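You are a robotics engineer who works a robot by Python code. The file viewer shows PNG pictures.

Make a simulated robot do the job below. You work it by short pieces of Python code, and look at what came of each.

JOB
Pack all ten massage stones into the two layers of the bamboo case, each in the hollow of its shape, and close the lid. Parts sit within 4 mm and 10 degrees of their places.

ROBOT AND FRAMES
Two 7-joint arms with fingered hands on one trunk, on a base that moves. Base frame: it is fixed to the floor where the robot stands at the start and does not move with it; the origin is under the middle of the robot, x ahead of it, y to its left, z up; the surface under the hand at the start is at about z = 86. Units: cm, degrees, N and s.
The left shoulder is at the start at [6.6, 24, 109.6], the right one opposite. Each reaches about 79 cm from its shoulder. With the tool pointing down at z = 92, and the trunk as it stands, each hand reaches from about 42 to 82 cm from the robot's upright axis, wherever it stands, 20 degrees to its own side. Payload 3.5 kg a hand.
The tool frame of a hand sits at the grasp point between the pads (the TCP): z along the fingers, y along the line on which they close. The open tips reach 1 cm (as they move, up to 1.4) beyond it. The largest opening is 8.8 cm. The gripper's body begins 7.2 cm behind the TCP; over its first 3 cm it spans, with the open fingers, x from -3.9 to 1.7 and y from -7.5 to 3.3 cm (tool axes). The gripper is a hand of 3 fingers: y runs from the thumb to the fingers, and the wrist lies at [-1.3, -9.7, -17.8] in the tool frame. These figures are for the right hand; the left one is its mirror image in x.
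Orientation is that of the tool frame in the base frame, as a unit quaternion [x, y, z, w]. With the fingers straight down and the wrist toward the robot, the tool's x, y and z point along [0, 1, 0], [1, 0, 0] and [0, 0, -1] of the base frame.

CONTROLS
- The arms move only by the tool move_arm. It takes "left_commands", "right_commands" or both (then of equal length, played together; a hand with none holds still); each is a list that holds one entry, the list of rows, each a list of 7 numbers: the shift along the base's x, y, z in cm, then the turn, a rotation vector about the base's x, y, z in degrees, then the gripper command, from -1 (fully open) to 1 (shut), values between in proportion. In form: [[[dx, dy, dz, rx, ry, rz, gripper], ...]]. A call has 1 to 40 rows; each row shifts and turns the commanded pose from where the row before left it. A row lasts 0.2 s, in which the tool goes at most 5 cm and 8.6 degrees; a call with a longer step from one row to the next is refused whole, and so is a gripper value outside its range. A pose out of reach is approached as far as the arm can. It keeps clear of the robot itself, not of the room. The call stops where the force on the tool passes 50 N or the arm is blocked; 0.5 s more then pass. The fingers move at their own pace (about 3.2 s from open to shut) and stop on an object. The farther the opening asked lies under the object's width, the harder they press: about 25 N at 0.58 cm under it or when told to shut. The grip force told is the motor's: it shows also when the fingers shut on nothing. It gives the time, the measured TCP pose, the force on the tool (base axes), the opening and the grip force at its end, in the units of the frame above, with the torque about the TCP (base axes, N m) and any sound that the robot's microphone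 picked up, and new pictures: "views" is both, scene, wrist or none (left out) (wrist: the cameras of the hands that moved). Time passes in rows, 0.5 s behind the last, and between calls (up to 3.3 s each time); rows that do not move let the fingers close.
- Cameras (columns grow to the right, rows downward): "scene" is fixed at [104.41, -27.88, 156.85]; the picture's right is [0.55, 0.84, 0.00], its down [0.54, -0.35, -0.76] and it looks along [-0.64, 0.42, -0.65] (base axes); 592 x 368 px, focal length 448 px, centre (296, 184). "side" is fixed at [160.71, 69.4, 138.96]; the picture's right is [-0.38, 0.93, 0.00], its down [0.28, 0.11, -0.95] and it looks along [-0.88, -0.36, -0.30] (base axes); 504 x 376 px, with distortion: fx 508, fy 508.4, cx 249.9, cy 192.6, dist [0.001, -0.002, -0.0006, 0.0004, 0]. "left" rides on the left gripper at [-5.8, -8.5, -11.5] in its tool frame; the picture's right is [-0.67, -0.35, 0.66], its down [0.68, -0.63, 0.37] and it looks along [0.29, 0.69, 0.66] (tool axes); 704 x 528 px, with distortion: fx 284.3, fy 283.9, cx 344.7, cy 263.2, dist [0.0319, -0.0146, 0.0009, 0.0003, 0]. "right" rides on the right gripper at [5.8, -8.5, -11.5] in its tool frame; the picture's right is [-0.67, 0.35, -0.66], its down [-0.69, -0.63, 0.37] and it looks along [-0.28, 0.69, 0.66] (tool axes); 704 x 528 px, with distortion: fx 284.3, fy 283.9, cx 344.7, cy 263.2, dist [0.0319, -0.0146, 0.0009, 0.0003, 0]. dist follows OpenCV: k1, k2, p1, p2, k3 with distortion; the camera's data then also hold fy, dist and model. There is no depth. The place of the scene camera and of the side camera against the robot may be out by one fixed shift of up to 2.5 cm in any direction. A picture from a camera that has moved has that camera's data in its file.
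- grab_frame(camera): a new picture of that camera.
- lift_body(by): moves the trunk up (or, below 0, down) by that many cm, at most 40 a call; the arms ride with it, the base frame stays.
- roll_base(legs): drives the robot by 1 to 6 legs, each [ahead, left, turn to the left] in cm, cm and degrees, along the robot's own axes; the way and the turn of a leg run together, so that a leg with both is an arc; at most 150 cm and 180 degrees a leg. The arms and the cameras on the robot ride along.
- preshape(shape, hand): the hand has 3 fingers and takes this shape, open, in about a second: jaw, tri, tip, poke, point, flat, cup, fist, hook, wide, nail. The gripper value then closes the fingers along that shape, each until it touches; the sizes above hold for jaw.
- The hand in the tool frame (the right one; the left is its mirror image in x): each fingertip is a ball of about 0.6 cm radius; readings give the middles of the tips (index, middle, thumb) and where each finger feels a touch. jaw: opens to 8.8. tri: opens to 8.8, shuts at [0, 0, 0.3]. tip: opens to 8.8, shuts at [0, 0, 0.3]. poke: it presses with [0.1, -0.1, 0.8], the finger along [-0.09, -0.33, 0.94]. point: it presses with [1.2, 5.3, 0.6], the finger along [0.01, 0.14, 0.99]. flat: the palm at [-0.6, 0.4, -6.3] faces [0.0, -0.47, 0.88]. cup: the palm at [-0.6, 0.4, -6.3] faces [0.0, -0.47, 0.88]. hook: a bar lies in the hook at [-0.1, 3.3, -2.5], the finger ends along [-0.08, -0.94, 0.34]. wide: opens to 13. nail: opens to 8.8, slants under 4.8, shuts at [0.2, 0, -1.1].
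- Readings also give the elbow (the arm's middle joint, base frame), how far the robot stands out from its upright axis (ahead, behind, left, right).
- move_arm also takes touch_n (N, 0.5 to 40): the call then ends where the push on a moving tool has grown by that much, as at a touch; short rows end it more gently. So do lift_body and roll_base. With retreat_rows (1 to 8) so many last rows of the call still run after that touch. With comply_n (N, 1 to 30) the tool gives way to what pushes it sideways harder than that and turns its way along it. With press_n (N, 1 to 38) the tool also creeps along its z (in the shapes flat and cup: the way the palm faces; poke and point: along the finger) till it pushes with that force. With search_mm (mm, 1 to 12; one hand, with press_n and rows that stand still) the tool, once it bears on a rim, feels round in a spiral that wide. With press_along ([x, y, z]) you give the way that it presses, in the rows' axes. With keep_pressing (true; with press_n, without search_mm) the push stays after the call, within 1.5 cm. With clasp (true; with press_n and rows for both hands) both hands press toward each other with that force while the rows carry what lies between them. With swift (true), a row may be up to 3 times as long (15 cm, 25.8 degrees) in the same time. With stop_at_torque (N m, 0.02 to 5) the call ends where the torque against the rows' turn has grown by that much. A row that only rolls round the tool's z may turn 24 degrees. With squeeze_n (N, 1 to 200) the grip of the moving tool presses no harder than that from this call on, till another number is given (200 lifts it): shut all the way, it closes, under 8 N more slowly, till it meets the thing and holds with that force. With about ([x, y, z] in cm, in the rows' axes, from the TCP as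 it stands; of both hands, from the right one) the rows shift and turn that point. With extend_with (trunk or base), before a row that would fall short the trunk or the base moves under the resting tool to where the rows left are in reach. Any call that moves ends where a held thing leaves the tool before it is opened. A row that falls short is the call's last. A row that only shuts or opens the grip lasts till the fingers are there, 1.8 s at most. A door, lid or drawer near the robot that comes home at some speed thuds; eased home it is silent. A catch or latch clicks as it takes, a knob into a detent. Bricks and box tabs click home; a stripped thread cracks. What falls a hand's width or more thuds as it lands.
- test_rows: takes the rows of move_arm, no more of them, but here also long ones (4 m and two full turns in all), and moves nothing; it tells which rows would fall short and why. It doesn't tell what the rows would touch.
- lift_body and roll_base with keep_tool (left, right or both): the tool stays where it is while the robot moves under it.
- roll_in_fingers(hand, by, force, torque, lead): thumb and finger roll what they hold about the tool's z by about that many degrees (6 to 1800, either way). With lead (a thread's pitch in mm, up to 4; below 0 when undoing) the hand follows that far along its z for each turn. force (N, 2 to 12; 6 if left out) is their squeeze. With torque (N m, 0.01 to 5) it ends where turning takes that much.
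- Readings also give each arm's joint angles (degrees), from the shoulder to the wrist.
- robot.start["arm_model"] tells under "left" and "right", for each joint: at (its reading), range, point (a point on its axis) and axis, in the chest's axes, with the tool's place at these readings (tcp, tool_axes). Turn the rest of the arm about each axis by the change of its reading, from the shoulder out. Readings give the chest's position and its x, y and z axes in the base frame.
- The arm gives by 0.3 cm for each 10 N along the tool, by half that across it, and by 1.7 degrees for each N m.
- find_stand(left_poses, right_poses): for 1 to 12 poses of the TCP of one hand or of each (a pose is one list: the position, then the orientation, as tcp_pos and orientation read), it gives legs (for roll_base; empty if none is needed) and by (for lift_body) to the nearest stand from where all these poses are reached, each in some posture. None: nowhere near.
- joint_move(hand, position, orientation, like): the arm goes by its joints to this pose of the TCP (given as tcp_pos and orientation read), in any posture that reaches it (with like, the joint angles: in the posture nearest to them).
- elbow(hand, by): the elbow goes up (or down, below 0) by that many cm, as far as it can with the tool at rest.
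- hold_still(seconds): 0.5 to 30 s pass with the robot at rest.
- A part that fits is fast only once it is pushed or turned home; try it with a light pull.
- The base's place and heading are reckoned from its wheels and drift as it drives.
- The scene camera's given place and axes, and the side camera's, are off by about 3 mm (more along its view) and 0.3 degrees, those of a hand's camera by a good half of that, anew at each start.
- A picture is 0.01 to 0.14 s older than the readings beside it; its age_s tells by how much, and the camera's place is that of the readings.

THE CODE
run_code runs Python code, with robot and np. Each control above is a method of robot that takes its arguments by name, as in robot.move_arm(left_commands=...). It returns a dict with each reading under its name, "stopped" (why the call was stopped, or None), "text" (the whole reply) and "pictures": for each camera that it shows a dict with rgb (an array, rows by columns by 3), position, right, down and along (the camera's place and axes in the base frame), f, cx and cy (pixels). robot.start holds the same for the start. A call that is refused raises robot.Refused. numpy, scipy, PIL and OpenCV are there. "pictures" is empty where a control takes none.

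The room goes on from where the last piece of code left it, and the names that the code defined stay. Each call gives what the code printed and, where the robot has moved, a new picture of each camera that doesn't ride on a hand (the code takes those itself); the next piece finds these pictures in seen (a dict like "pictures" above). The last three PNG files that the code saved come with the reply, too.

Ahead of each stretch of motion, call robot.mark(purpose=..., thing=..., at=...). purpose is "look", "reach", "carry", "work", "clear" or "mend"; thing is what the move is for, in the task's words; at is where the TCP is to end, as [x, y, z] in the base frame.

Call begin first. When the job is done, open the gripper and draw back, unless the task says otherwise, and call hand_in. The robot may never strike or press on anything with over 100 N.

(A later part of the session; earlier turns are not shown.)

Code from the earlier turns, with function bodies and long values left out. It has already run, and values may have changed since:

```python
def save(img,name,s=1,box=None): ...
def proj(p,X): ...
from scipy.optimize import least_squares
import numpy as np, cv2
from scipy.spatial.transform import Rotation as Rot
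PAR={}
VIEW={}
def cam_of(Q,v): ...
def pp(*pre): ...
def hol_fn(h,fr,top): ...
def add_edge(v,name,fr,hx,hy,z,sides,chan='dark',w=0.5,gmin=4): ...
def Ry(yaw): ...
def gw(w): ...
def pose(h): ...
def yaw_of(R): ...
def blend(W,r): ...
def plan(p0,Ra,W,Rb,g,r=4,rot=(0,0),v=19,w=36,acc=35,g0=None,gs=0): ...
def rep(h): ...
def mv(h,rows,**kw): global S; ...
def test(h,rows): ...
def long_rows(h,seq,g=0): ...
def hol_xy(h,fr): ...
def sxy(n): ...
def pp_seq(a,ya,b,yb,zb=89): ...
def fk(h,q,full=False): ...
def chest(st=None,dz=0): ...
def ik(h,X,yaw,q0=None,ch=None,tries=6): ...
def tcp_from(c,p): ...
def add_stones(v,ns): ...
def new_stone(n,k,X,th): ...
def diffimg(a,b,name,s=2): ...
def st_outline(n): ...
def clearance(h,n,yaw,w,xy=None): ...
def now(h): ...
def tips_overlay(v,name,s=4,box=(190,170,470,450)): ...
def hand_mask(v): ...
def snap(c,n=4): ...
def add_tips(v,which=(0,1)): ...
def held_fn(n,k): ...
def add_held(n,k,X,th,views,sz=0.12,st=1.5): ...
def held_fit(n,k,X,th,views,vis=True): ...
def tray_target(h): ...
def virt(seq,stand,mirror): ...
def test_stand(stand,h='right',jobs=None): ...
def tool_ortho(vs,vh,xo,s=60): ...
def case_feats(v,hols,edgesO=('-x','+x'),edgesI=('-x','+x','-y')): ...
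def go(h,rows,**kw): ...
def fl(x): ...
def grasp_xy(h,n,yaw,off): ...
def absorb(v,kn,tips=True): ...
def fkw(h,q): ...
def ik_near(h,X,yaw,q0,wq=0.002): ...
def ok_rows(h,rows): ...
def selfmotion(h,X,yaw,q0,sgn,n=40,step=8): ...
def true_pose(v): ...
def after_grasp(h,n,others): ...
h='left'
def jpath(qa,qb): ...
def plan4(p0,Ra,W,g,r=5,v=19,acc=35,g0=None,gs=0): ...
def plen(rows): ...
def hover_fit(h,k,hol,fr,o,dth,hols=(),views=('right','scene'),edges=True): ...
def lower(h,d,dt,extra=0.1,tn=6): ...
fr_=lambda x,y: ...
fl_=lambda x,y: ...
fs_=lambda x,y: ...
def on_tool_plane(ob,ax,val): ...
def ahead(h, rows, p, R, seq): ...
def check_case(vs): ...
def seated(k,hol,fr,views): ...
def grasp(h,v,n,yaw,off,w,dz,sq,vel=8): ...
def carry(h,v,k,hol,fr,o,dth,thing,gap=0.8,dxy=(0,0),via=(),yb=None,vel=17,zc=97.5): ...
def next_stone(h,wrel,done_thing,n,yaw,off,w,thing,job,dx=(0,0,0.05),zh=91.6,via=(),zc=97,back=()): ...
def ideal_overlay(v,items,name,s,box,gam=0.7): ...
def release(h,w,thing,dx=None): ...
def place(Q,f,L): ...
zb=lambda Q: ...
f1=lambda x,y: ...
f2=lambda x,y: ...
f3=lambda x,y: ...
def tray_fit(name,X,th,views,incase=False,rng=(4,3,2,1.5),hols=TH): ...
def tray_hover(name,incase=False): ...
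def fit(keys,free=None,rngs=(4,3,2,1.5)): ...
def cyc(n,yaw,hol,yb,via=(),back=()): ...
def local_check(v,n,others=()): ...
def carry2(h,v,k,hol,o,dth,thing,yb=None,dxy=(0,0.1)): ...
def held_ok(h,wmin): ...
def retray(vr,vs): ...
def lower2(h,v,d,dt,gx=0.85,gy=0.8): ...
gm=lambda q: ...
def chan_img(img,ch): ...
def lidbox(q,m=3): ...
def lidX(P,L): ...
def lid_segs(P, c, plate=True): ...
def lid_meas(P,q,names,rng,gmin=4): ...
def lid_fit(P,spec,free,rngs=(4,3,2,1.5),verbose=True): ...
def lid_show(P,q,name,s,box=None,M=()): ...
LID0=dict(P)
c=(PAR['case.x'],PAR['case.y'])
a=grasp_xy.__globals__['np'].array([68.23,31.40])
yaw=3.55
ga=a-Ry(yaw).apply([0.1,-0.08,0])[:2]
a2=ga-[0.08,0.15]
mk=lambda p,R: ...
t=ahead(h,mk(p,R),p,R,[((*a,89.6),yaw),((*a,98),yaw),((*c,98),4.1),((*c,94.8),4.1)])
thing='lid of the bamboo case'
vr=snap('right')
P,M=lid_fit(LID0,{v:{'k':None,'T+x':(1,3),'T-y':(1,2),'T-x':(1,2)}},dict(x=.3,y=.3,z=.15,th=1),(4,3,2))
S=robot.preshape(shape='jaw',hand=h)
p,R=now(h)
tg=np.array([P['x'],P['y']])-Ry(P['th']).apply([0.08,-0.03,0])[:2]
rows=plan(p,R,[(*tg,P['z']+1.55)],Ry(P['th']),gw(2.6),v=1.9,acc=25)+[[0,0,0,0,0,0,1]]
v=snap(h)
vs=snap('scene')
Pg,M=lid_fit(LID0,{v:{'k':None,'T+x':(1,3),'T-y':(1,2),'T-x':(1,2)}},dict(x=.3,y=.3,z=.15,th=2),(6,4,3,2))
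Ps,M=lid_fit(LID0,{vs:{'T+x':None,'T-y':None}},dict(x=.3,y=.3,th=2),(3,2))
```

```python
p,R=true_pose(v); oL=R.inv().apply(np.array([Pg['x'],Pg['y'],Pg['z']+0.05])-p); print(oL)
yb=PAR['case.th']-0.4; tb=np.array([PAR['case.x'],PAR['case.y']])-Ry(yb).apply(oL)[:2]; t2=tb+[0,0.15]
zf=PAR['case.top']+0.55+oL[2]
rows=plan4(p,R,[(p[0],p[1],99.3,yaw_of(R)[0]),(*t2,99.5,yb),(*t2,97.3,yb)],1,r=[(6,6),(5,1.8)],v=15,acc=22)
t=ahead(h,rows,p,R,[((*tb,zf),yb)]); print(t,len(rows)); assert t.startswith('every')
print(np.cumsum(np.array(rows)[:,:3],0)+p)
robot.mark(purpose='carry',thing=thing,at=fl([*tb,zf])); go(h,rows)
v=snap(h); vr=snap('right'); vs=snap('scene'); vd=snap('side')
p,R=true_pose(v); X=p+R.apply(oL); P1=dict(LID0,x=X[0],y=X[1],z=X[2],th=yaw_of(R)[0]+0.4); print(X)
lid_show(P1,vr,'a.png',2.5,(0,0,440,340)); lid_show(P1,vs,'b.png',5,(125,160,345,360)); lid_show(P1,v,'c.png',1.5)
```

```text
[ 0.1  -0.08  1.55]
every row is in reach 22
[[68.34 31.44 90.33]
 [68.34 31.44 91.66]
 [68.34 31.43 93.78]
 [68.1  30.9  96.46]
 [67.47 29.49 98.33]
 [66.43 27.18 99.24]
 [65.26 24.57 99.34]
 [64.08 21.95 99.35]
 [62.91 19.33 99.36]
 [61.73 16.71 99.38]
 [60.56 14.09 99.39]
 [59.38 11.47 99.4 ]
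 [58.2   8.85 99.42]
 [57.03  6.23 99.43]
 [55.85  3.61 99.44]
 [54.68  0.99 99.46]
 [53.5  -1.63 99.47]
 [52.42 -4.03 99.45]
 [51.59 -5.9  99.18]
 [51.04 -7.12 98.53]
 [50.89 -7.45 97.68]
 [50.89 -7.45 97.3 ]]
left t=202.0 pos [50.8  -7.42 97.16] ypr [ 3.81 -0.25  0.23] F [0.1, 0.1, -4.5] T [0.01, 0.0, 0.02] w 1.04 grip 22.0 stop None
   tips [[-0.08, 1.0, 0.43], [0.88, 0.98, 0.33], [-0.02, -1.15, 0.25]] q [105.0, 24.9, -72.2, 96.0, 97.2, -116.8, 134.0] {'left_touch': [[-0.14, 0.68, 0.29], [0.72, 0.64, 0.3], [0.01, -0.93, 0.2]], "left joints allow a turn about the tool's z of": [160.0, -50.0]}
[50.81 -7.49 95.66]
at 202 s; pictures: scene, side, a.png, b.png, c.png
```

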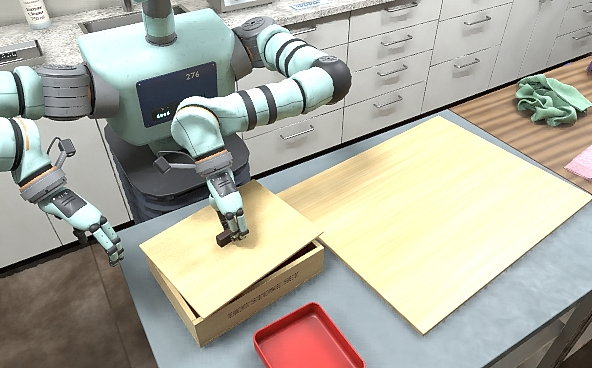

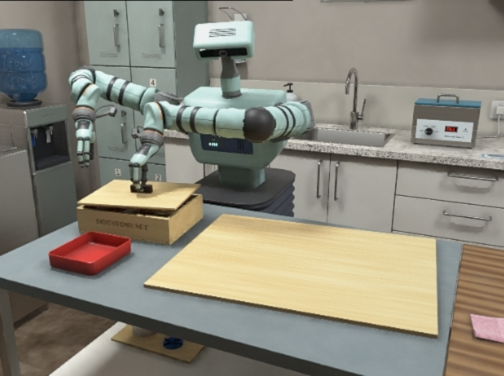

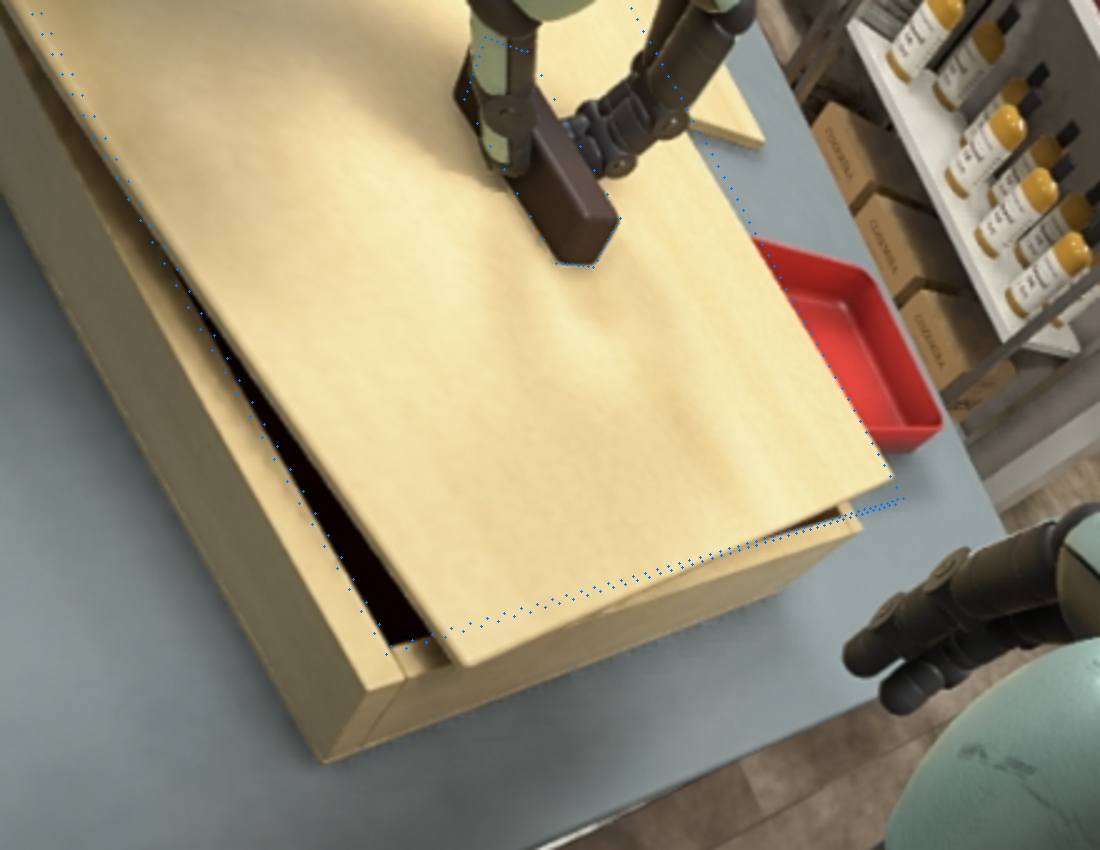

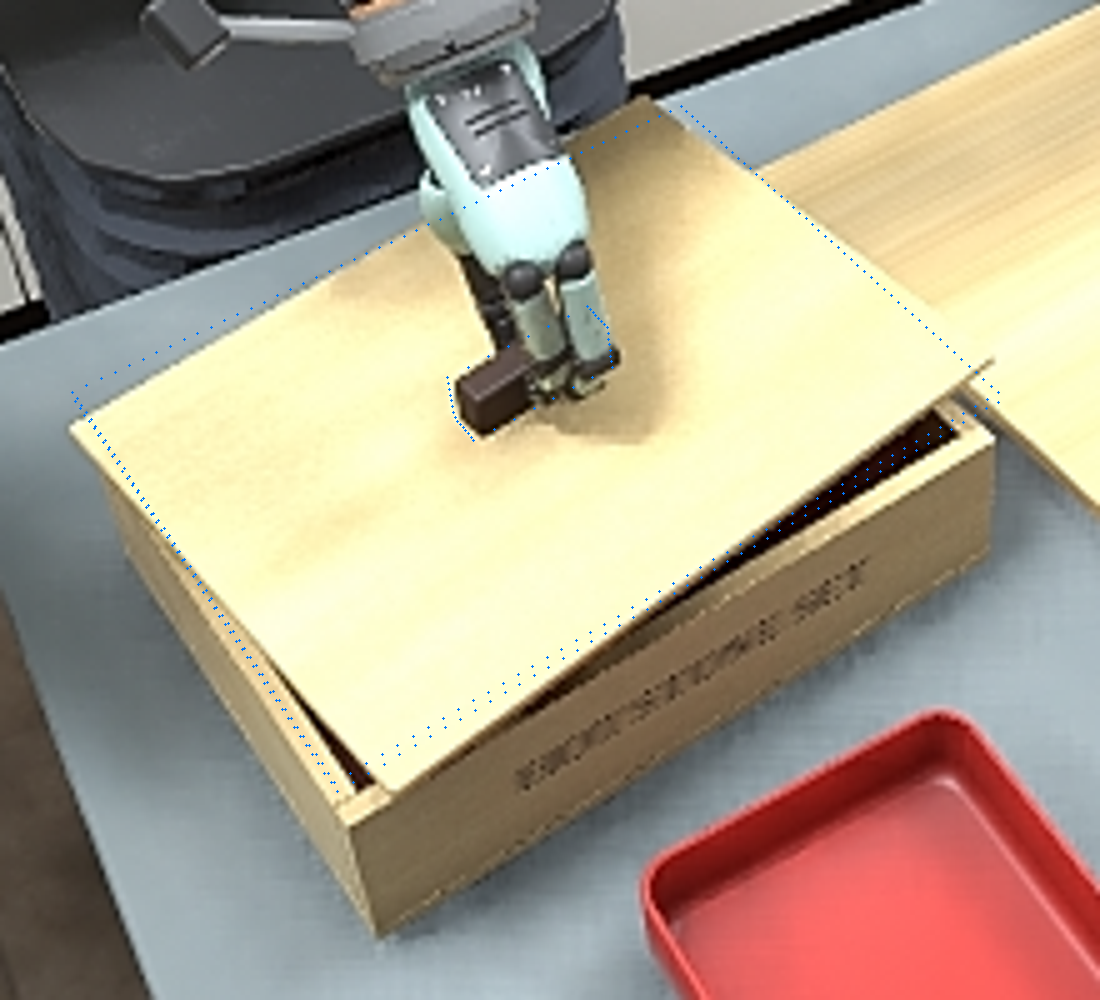

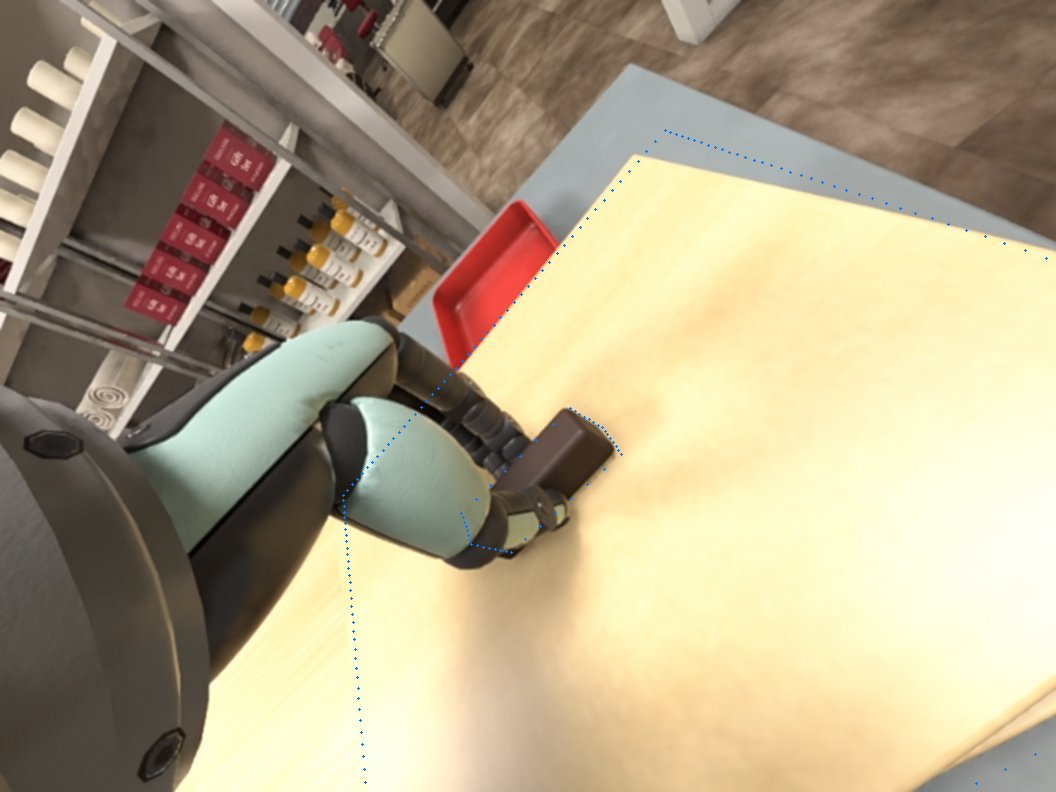

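```python
def right_fix(vr):
    for i in range(6): PAR['%s.e%d'%(vr,i)]=PAR['right154.e%d'%i]
print([q for q in VIEW][-10:]); pp('right154'); print(np.array(VIEW['right154']['p']['position'])-VIEW[vr]['p']['position'])
right_fix(vr)
obs=[(vs,(-1,-1),(138.1,245.1)),(vs,(-1,1),(253.5,178.5)),(vs,(1,1),(323.5,230.9)),(vs,(1,-1),(202.1,317.5)),(vr,(-1,-1),(187.5,265.1)),(vr,(1,-1),(356.7,189.9)),(v,(1,-1),(422.2,102.2))]
K6=['x','y','z','th','p','r']
def rs(x):
    Q=dict(P1,**dict(zip(K6,x))); return np.concatenate([proj(cam_of(PAR,q),lidX(Q,np.array([[a_[0]*Q['hx'],a_[1]*Q['hy'],0]])))[0]-u for q,a_,u in obs])
sol=least_squares(rs,[P1[k_] for k_ in K6]); print(sol.x,sol.fun); P1.update(zip(K6,sol.x))
F6=dict(x=.5,y=.5,z=.5,th=3,p=3,r=3)
def lspec(v,vr,vs,vd):
    o_={}
    if v: o_[v]={'k':None,'T+x':(1,1),'T-y':(1,0)}
    if vr: o_[vr]={'k':None,'T+x':(1,1),'T-x':(1,0),'B-x':(1,0),'B-y':(1,0)}
    if vs: o_[vs]={'k':None,'T+x':(1,0),'T-x':(1,3),'T-y':(1,2),'T+y':(1,3)}
    if vd: o_[vd]={'T+x':(1,0),'T-x':(1,0),'T-y':(1,0)}
    return o_
P1,M=lid_fit(P1,lspec(v,vr,vs,vd),dict(F6,hx=.1,hy=.1,t=.1),(3,2,1.5))
lid_show(P1,vr,'a.png',2.5,(0,0,440,340),M); lid_show(P1,vs,'b.png',5,(125,160,345,360),M); lid_show(P1,vd,'c.png',7,(65,150,215,255),M)
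for sp in [lspec(v,vr,0,0),lspec(0,vr,vs,0),lspec(0,0,vs,vd)]:
    Q,_=lid_fit(P1,sp,F6,(2,1.5),False); print([round(Q[k_],2) for k_ in K6])
```

```text
['side152', 'left153', 'right154', 'scene155', 'left156', 'scene157', 'left158', 'right159', 'scene160', 'side161']
right154 e0=0.06(0.01) e1=0.09(0.01) e2=0.08(0.03) e3=0.09(0.06) e4=-0.06(0.07) e5=-0.02(0.04)
[-0.06  0.09  0.06]
[50.72 -7.33 95.6   9.9   1.01  0.5 ] [-0.52 -0.9  -0.23 -0.17  0.31  0.2   0.82  0.84 -0.45  0.35  1.32  0.34 -0.32  0.41]
x=50.76(0.02) y=-7.35(0.02) z=95.62(0.03) th=9.63(0.08) p=0.84(0.13) r=0.73(0.12) hx=10.45(0.02) hy=13.36(0.03) t=0.39(0.04)
   left158 T+x:30/0.09 k-x:4/-0.63 k-y:12/0.86 T-y:53/0.20 kv:12/1.19
   right159 k+x:6/0.38 T+x:50/-0.32 k-x:10/-0.83 T-x:44/0.02 B-x:45/0.13 k-y:12/-1.28 B-y:70/-0.73 kv:12/-0.25 kv:12/0.41
   scene160 k+x:11/-0.46 T+x:70/0.08 k-x:4/0.20 T-x:57/-0.54 k+y:6/0.47 T+y:23/-0.11 k-y:12/-0.50 T-y:70/0.24 kv:9/0.31 kv:12/-0.02
   side161 T+x:70/0.47 T-x:38/-0.55 T-y:70/-0.27
[np.float64(50.72), np.float64(-7.36), np.float64(95.71), np.float64(9.66), np.float64(1.01), np.float64(0.98)]
[np.float64(50.77), np.float64(-7.29), np.float64(95.62), np.float64(9.75), np.float64(0.73), np.float64(1.14)]
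[np.float64(50.75), np.float64(-7.32), np.float64(95.53), np.float64(9.71), np.float64(0.64), np.float64(0.87)]
at 202 s; pictures: a.png, b.png, c.png
```

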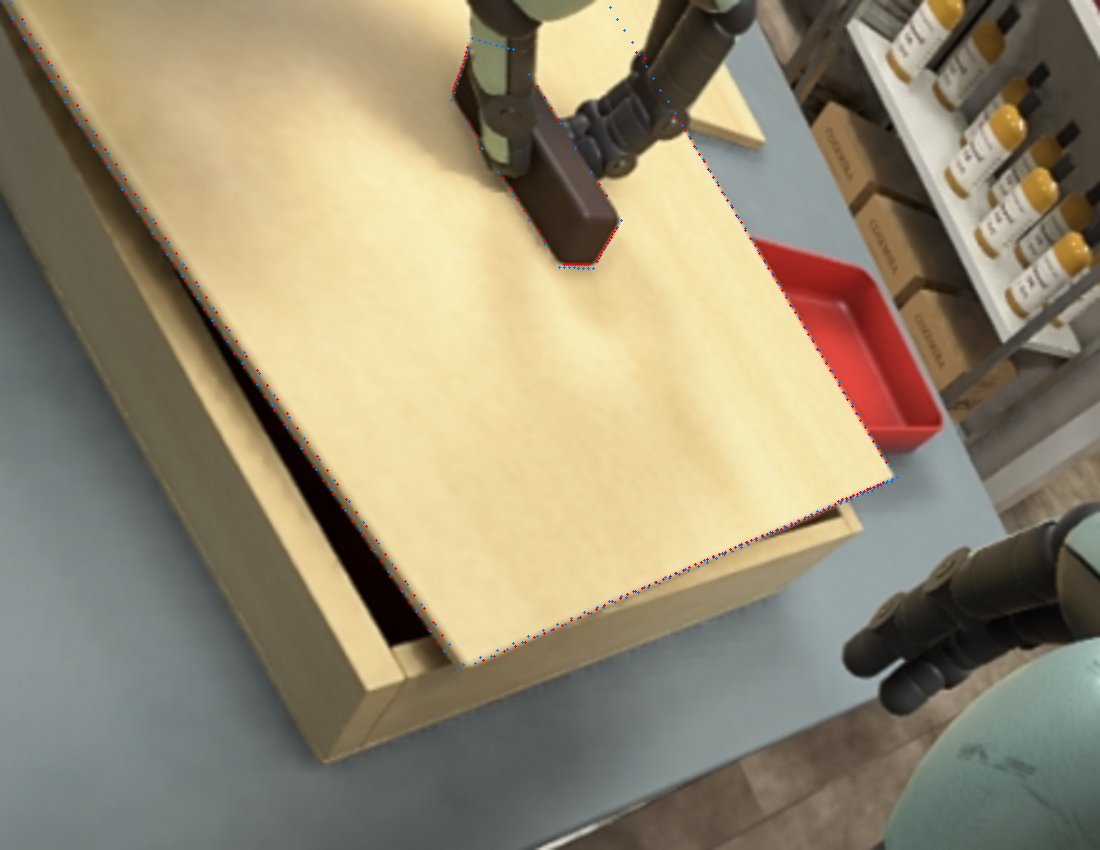

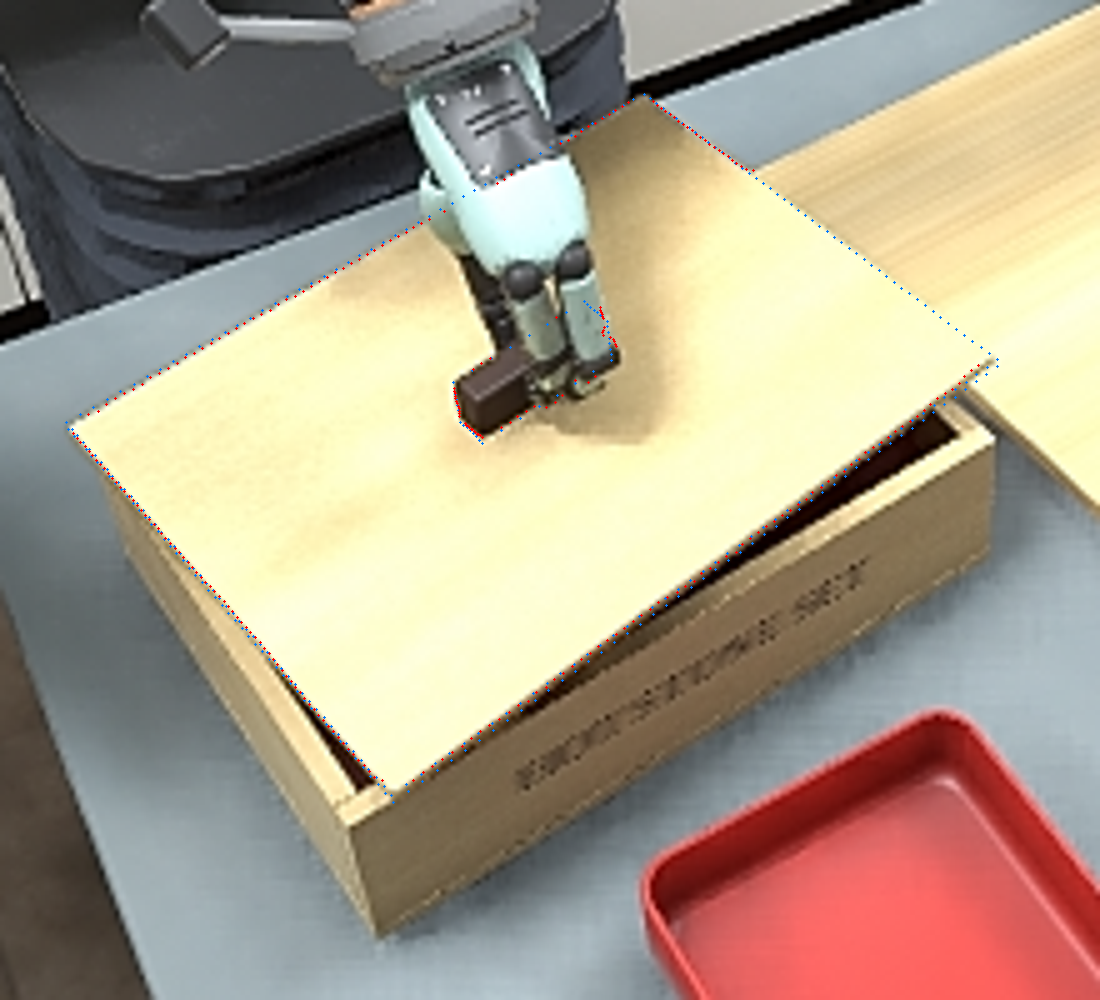

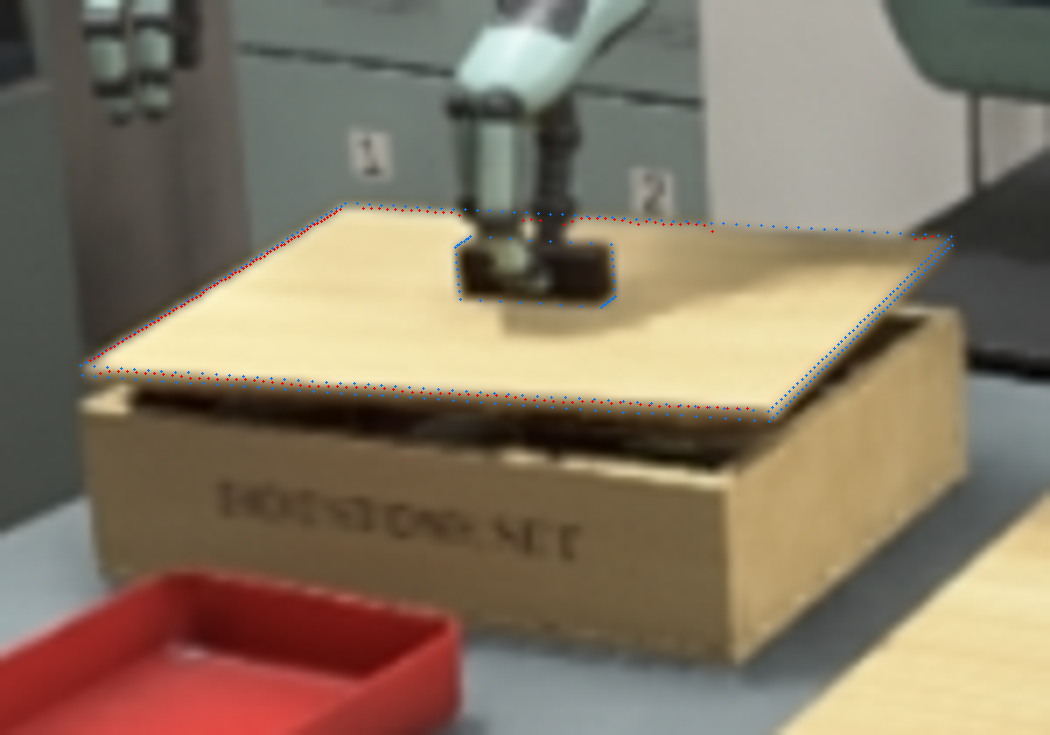

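```python
LIDD={k_:P1[k_] for k_ in ('hx','hy','t')}; P1.update(hx=10.4,hy=13.38,t=0.45)
def lid_rows(P,dz,fr,fx,gxy=0.85):
    Rl=Rot.from_euler('ZYX',[P['th'],P['p'],P['r']],degrees=True); dR=Rot.from_euler('z',4.11,degrees=True)*Rl.inv()
    rv=dR.as_rotvec(degrees=True); arm=np.array([0,0,-1.55]); d=np.array([50.80-P['x'],-7.50-P['y'],0])-(dR.apply(arm)-arm)
    return [[float(d[0]*gxy*a_),float(d[1]*gxy*a_),float(dz*f_),*map(float,rv*a_),1] for f_,a_ in zip(fr,fx)]
def right_same(vr,ref='right154'):
    for k_ in ('position','right','down','along'): VIEW[vr]['p'][k_]=VIEW[ref]['p'][k_]
    for k_ in ('tcp','R'): VIEW[vr][k_]=VIEW[ref][k_]
    right_fix(vr); o_=[]
    for b in [(90,255,170,335),(330,90,394,190)]:
        A,B=[np.asarray(VIEW[q]['p']['rgb'],np.float32)[b[1]:b[3],b[0]:b[2]] for q in (ref,vr)]; A,B=[(i[...,0]-i[...,2])/(i.sum(2)+20) for i in (A,B)]
        Wm=np.eye(2,3,dtype=np.float32)
        try: _,Wm=cv2.findTransformECC(A,B,Wm,cv2.MOTION_TRANSLATION); o_.append(Wm[:,2].copy())
        except Exception: o_.append(None)
    print('static shift px',o_)
def lid_look(P,rngs=(8,5,3,2,1.5)):
    v=snap(h); vr=snap('right'); vs=snap('scene'); vd=snap('side'); right_same(vr)
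    Q,_=lid_fit(P,{v:{'T+x':(1,1),'T-y':(1,0)},vs:{'T-x':(1,3)},vr:{'T+x':(1,1)}},dict(x=.05,y=.05,z=.05,th=3,p=.5,r=.5),(14,8,5),False)
    Q,M=lid_fit(Q,lspec(v,vr,vs,vd),F6,(3,2,1.5))
    lid_show(Q,vr,'a.png',2.5,(0,0,440,340),M); lid_show(Q,vs,'b.png',5,(125,160,345,360),M); lid_show(Q,vd,'c.png',7,(65,150,215,255),M)
    for sp in [lspec(v,vr,0,0),lspec(0,vr,vs,0),lspec(0,0,vs,vd)]:
        Q2,_=lid_fit(Q,sp,F6,(2,1.5),False); print(np.array([Q2[k_] for k_ in K6]))
    print('tcp',true_pose(v)[0],yaw_of(true_pose(v)[1]))
    return Q,(v,vr,vs,vd)
right_same(vr); P1,M=lid_fit(P1,lspec(v,vr,vs,vd),F6,(2,1.5))
rows=lid_rows(P1,-0.7,[.03,.09,.16,.22,.22,.18,.1],[.06,.15,.22,.23,.18,.11,.05]); print(np.array(rows).sum(0))
go(h,rows,touch_n=4)
P2,(v,vr,vs,vd)=lid_look(dict(P1,x=50.8,y=-7.5,z=P1['z']-0.7,th=4.1,p=0,r=0))
```

```text
static shift px [array([-0.66, -0.94], dtype=float32), array([ 0.43, -0.48], dtype=float32)]
x=50.75(0.02) y=-7.39(0.01) z=95.56(0.02) th=9.74(0.10) p=0.44(0.10) r=0.85(0.14)
   left158 T+x:30/0.49 k-y:12/0.06 T-y:53/-0.01 kv:12/0.65
   right159 k+x:7/1.01 T+x:49/-0.03 k-x:10/-1.32 T-x:45/0.40 B-x:46/0.09 B-y:4/0.68
   scene160 k+x:11/-0.54 T+x:70/0.40 k-x:4/0.39 T-x:57/0.11 k+y:5/0.73 T+y:23/0.21 k-y:12/-0.84 T-y:70/-0.36 kv:6/0.09 kv:12/-0.24
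   side161 T+x:70/0.59 T-x:42/-0.02 T-y:70/-0.13
[ 0.03 -0.08 -0.7  -0.79 -0.54 -5.62  7.  ]
left t=203.7 pos [50.84 -7.45 96.46] ypr [-1.78 -0.98 -0.8 ] F [0.7, 0.4, -3.6] T [-0.02, -0.03, 0.02] w 1.04 grip 22.3 stop None
   tips [[-0.51, 1.04, 0.33], [0.92, 1.1, 0.28], [0.14, -1.26, 0.28]] q [101.9, 26.2, -70.4, 98.7, 92.1, -113.1, 127.7] {'left_touch': [[-0.52, 0.78, 0.33], [0.98, 0.71, 0.3], [0.17, -0.75, 0.22]], "left joints allow a turn about the tool's z of": [160.0, -50.0]}
static shift px [array([-0.9 , -1.17], dtype=float32), array([-0.12, -0.48], dtype=float32)]
x=50.74(0.01) y=-7.17(0.01) z=94.93(0.02) th=-1.18(0.09) p=2.73(0.10) r=0.88(0.13)
   left162 T+x:33/0.03 k-x:4/-0.90 k-y:12/0.00 T-y:50/-0.23 kv:12/0.46
   right163 k+x:5/0.76 T+x:53/0.21 k-x:8/-1.12 T-x:39/0.28 B-x:17/-0.07 B-y:25/-0.31 kv:12/-0.57 kv:3/1.28
   scene164 k+x:10/-0.26 T+x:70/0.14 k-x:5/0.29 T-x:56/-0.12 k+y:12/0.00 T+y:18/-0.55 k-y:12/0.21 T-y:68/0.42 kv:12/-0.44 kv:12/0.58
   side165 T+x:70/0.48 T-x:38/-0.01 T-y:70/0.39
[50.72 -7.16 95.01 -1.14  2.8   1.21]
[50.74 -7.19 94.96 -1.26  2.71  0.75]
[50.74 -7.23 94.9  -0.94  2.93  0.54]
tcp [50.84 -7.45 96.52] [-1.77 -1.02 -0.72]
at 204 s; pictures: scene, side, a.png, b.png, c.png
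```

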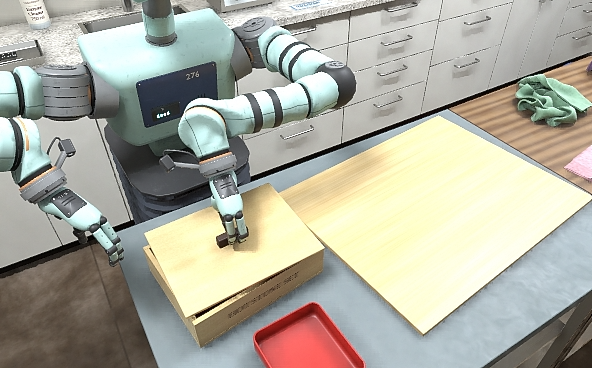

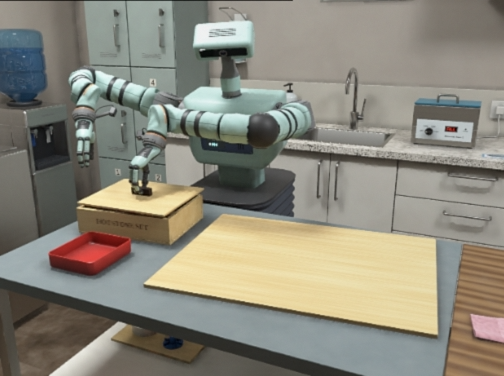

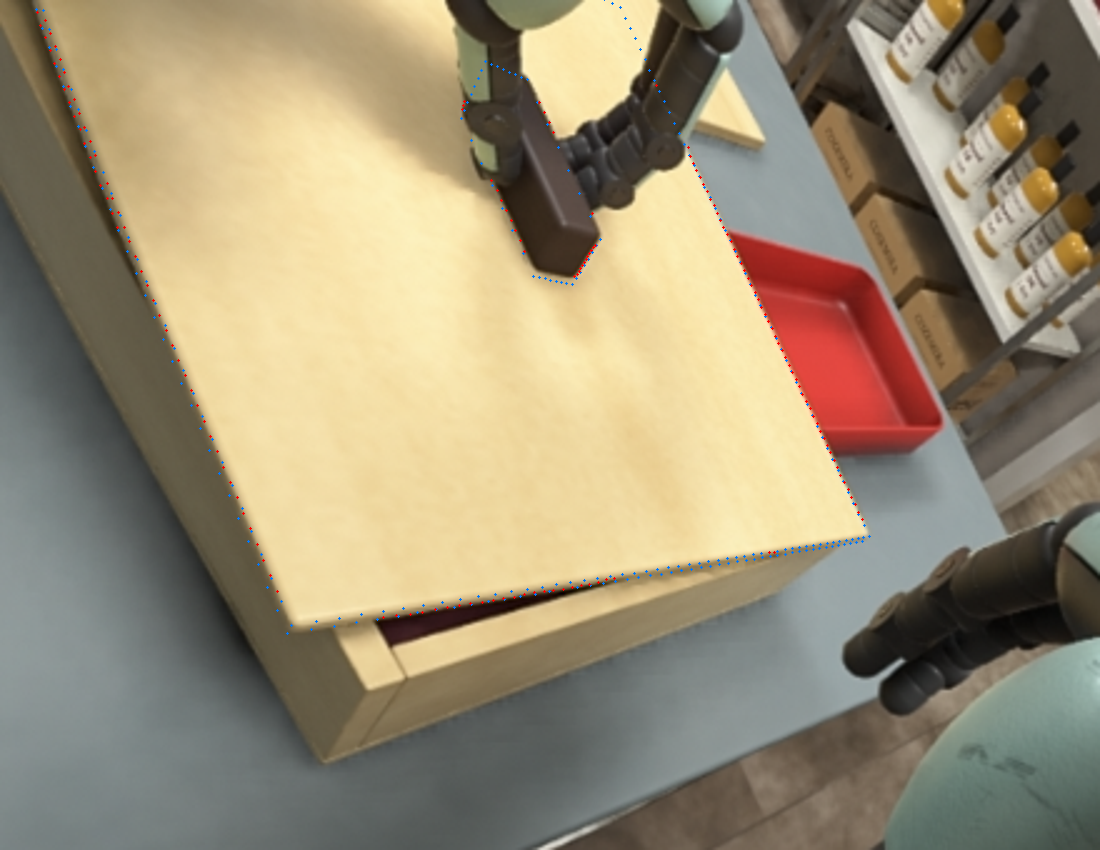

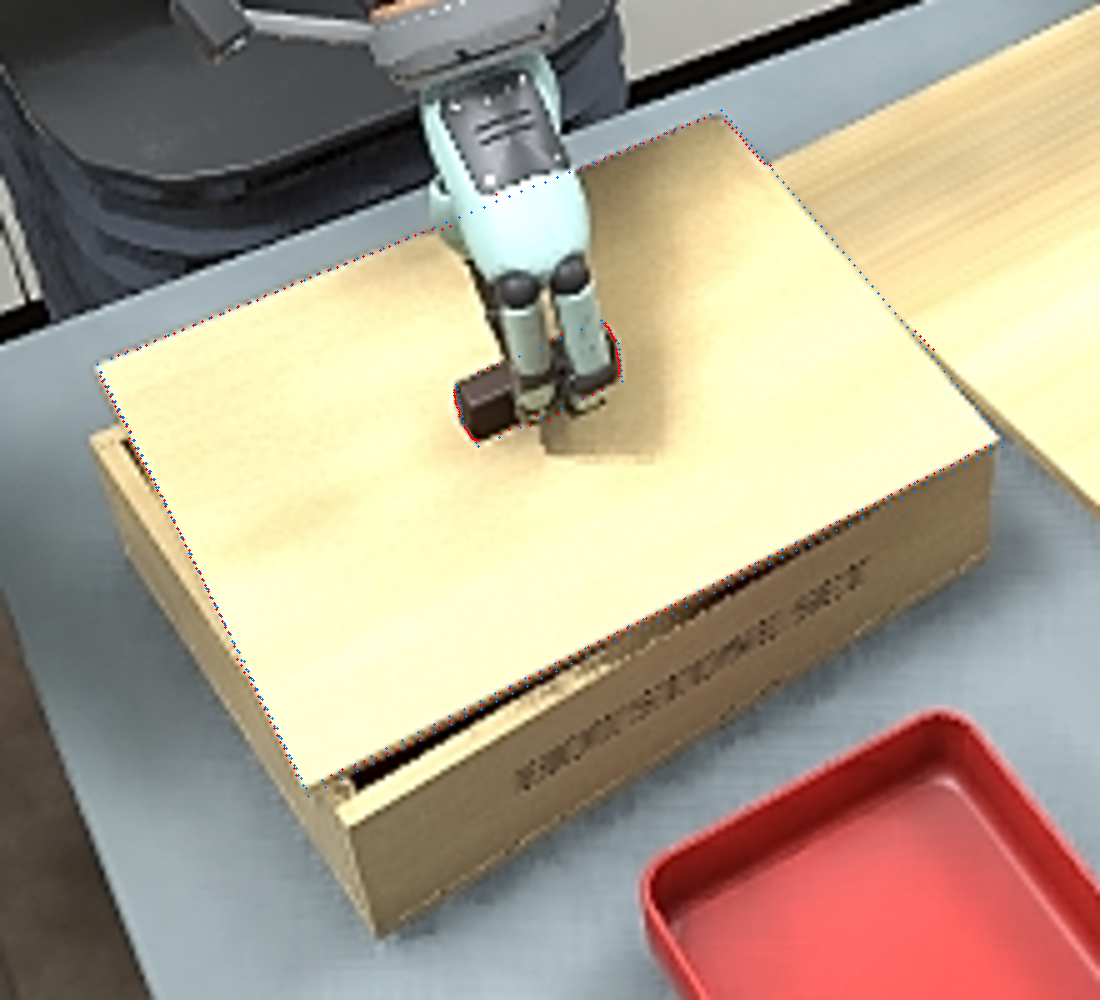

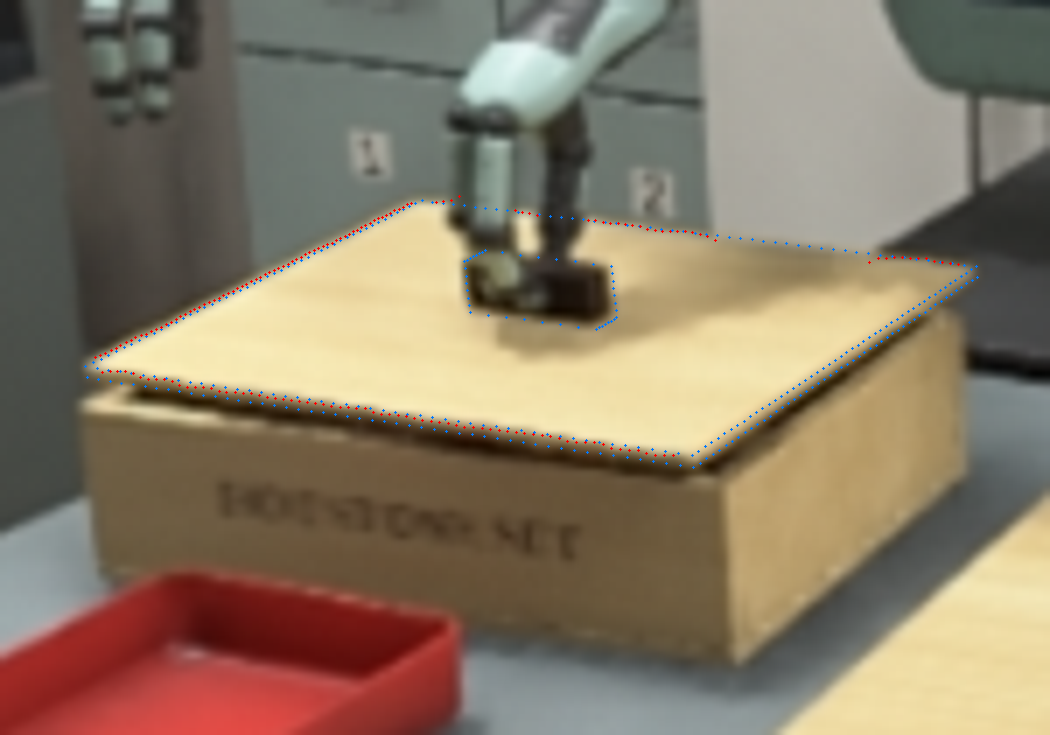

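```python
def quick(P):
    v=snap(h,1); vs=snap('scene',1); vr=snap('right',1); right_fix(vr)
    Q,_=lid_fit(P,{v:{'T+x':(1,1),'T-y':(1,0)},vs:{'T-x':(1,3)},vr:{'T+x':(1,1)}},dict(x=.05,y=.05,z=.05,th=3,p=.5,r=.5),(14,8,5),False)
    Q,M=lid_fit(Q,lspec(v,vr,vs,0),F6,(3,2,1.5),False); return Q
for i in range(4):
    S=robot.hold_still(seconds=0.5); P2=quick(P2)
    print(np.array([P2[k_] for k_ in K6]),S['left_fingertips'],S.get('left_mean force'),S['left_finger_force'])
print(S['text'])
```

```text
[50.78 -7.22 94.99 -2.18  2.88  1.27] [[-0.64, 0.99, 0.3], [0.92, 1.1, 0.28], [0.14, -1.26, 0.28]] [-0.03, 0.14, -4.05] 22.5
[50.76 -7.23 94.99  1.2   1.78  2.08] [[-0.66, 1.13, 0.29], [1.03, 1.01, 0.38], [-0.04, -1.17, 0.25]] [-0.02, 0.02, -3.95] 22.1
[50.77 -7.23 94.98  1.2   1.85  2.01] [[-0.66, 1.13, 0.29], [1.03, 1.01, 0.38], [-0.04, -1.17, 0.25]] [0.35, 0.17, -4.03] 21.9
[50.77 -7.23 94.99  1.2   1.88  2.03] [[-0.66, 1.13, 0.29], [1.03, 1.01, 0.38], [-0.04, -1.17, 0.25]] [0.19, -0.13, -3.75] 22.6
time_s: 205.8
left_tcp_pos: [50.84, -7.44, 96.46]
left_orientation: [0.717, 0.697, 0.0, 0.01]
left_force: [-0.5, -0.6, -3.4]
left_mean force: [0.19, -0.13, -3.75]
left_torque: [-0.04, -0.05, 0.03]
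left_gripper_width: 1.03
left_finger_force: 22.6
left_shape: jaw
left_fingertips: [[-0.66, 1.13, 0.29], [1.03, 1.01, 0.38], [-0.04, -1.17, 0.25]]
left_touch: [[-0.71, 0.76, 0.39], [0.99, 0.68, 0.35], [0.05, -0.99, 0.17]]
left_joint angles: [101.9, 26.2, -70.5, 98.7, 92.1, -113.1, 127.7]
left_elbow: [39.32, 23.01, 112.83]
right_tcp_pos: [45.94, -28.27, 101.34]
right_orientation: [0.529, 0.848, 0.001, -0.002]
right_force: [0.1, -0.1, 0.8]
right_mean force: [0.46, 0.01, -0.28]
right_torque: [-0.03, 0.01, -0.02]
right_gripper_width: 6.79
right_finger_force: 0.0
right_shape: jaw
right_fingertips: [[0.55, 3.94, 0.36], [-0.85, 4.07, 0.34], [0.07, -4.14, 0.26]]
right_joint angles: [113.9, 104.9, -94.4, 128.0, -101.7, 58.2, -172.0]
right_elbow: [15.0, -51.56, 121.07]
trunk travel left (down, up): [-18.1, 27.3]
robot x, y, heading: [0.06, 0.44, 0.1]
stands out: [55.3, 23.0, 30.8, 59.1]
chest position: [3.34, -0.21, 110.26]
chest axes: [[0.9799, 0.0003, -0.1995], [0.0, 1.0, 0.0015], [0.1995, -0.0015, 0.9799]]
at 206 s; pictures: scene, side
```

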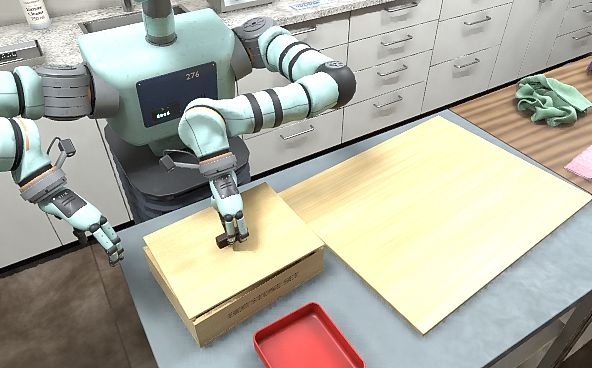

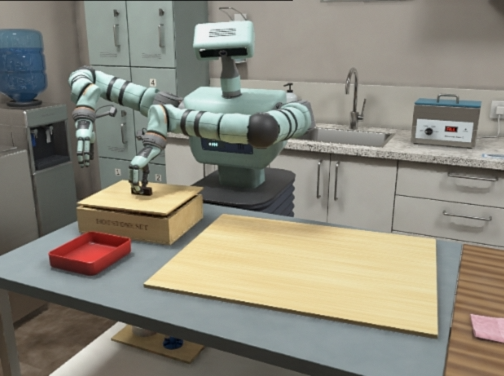

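```python
rows=lid_rows(P2,-1.45,[.02,.06,.1,.12,.12,.2,.2,.18],[.15,.3,.3,.2,.05,0,0,0]); print(np.array(rows).sum(0))
go(h,rows,touch_n=5)
p,R=now(h)
P3,(v,vr,vs,vd)=lid_look(dict(P2,x=50.8,y=-7.5,z=p[2]-1.55,th=4.1,p=0,r=0))
print(S.get('sound'),[l for l in S['text'].split('\n') if 'sound' in l or 'hear' in l])
```

```text
[-0.02 -0.19 -1.45 -1.94 -1.97  2.94  8.  ]
left t=208.0 pos [50.75 -7.67 95.52] ypr [ 1.27 -2.49 -2.54] F [0.1, 1.3, -3.1] T [0.01, 0.02, -0.02] w 1.03 grip 22.4 stop stopped in row 8 (left hand): the force on the tool changed by as much as was asked; the commanded pose now lies on the row's line, as far along as the tool got
   tips [[-0.93, 1.02, 0.33], [1.03, 1.01, 0.38], [-0.17, -1.12, 0.22]] q [101.3, 25.8, -72.0, 99.7, 89.5, -113.2, 132.8] {'left_touch': [[-0.94, 0.83, 0.33], [1.0, 0.68, 0.32], [-0.1, -0.94, 0.23]], "left joints allow a turn about the tool's z of": [170.0, -50.0], 'stopped in row 8 (left hand)': "the force on the tool changed by as much as was asked; the commanded pose now lies on the row's line, as far along as the tool got"}
static shift px [array([-0.58, -0.87], dtype=float32), array([-0.02, -0.43], dtype=float32)]
x=50.72(0.01) y=-7.56(0.01) z=93.98(0.02) th=3.94(0.09) p=1.25(0.13) r=-0.09(0.13)
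   left178 T+x:32/-1.01 k-x:4/0.39 T-y:51/0.04
   right179 k+x:4/0.93 T+x:53/0.40 k-x:6/-1.19 T-x:46/0.18 B-x:19/-0.52 B-y:70/-0.94 kv:12/0.08 kv:4/0.46
   scene180 k+x:8/-0.34 T+x:70/-0.01 k-x:6/0.21 T-x:58/-0.35 k+y:4/-0.12 T+y:16/-0.68 k-y:12/0.15 T-y:70/0.71 kv:12/0.56
   side181 T+x:70/0.19 T-x:37/-0.19 T-y:70/0.16
[50.66 -7.53 94.11  4.01  1.51  0.2 ]
[50.73 -7.53 94.01  3.97  1.   -0.  ]
[50.66 -7.68 93.88  4.22  1.15 -0.43]
tcp [50.81 -7.67 95.51] [ 1.12 -2.57 -2.41]
None []
at 208 s; pictures: scene, side, a.png, b.png, c.png
```

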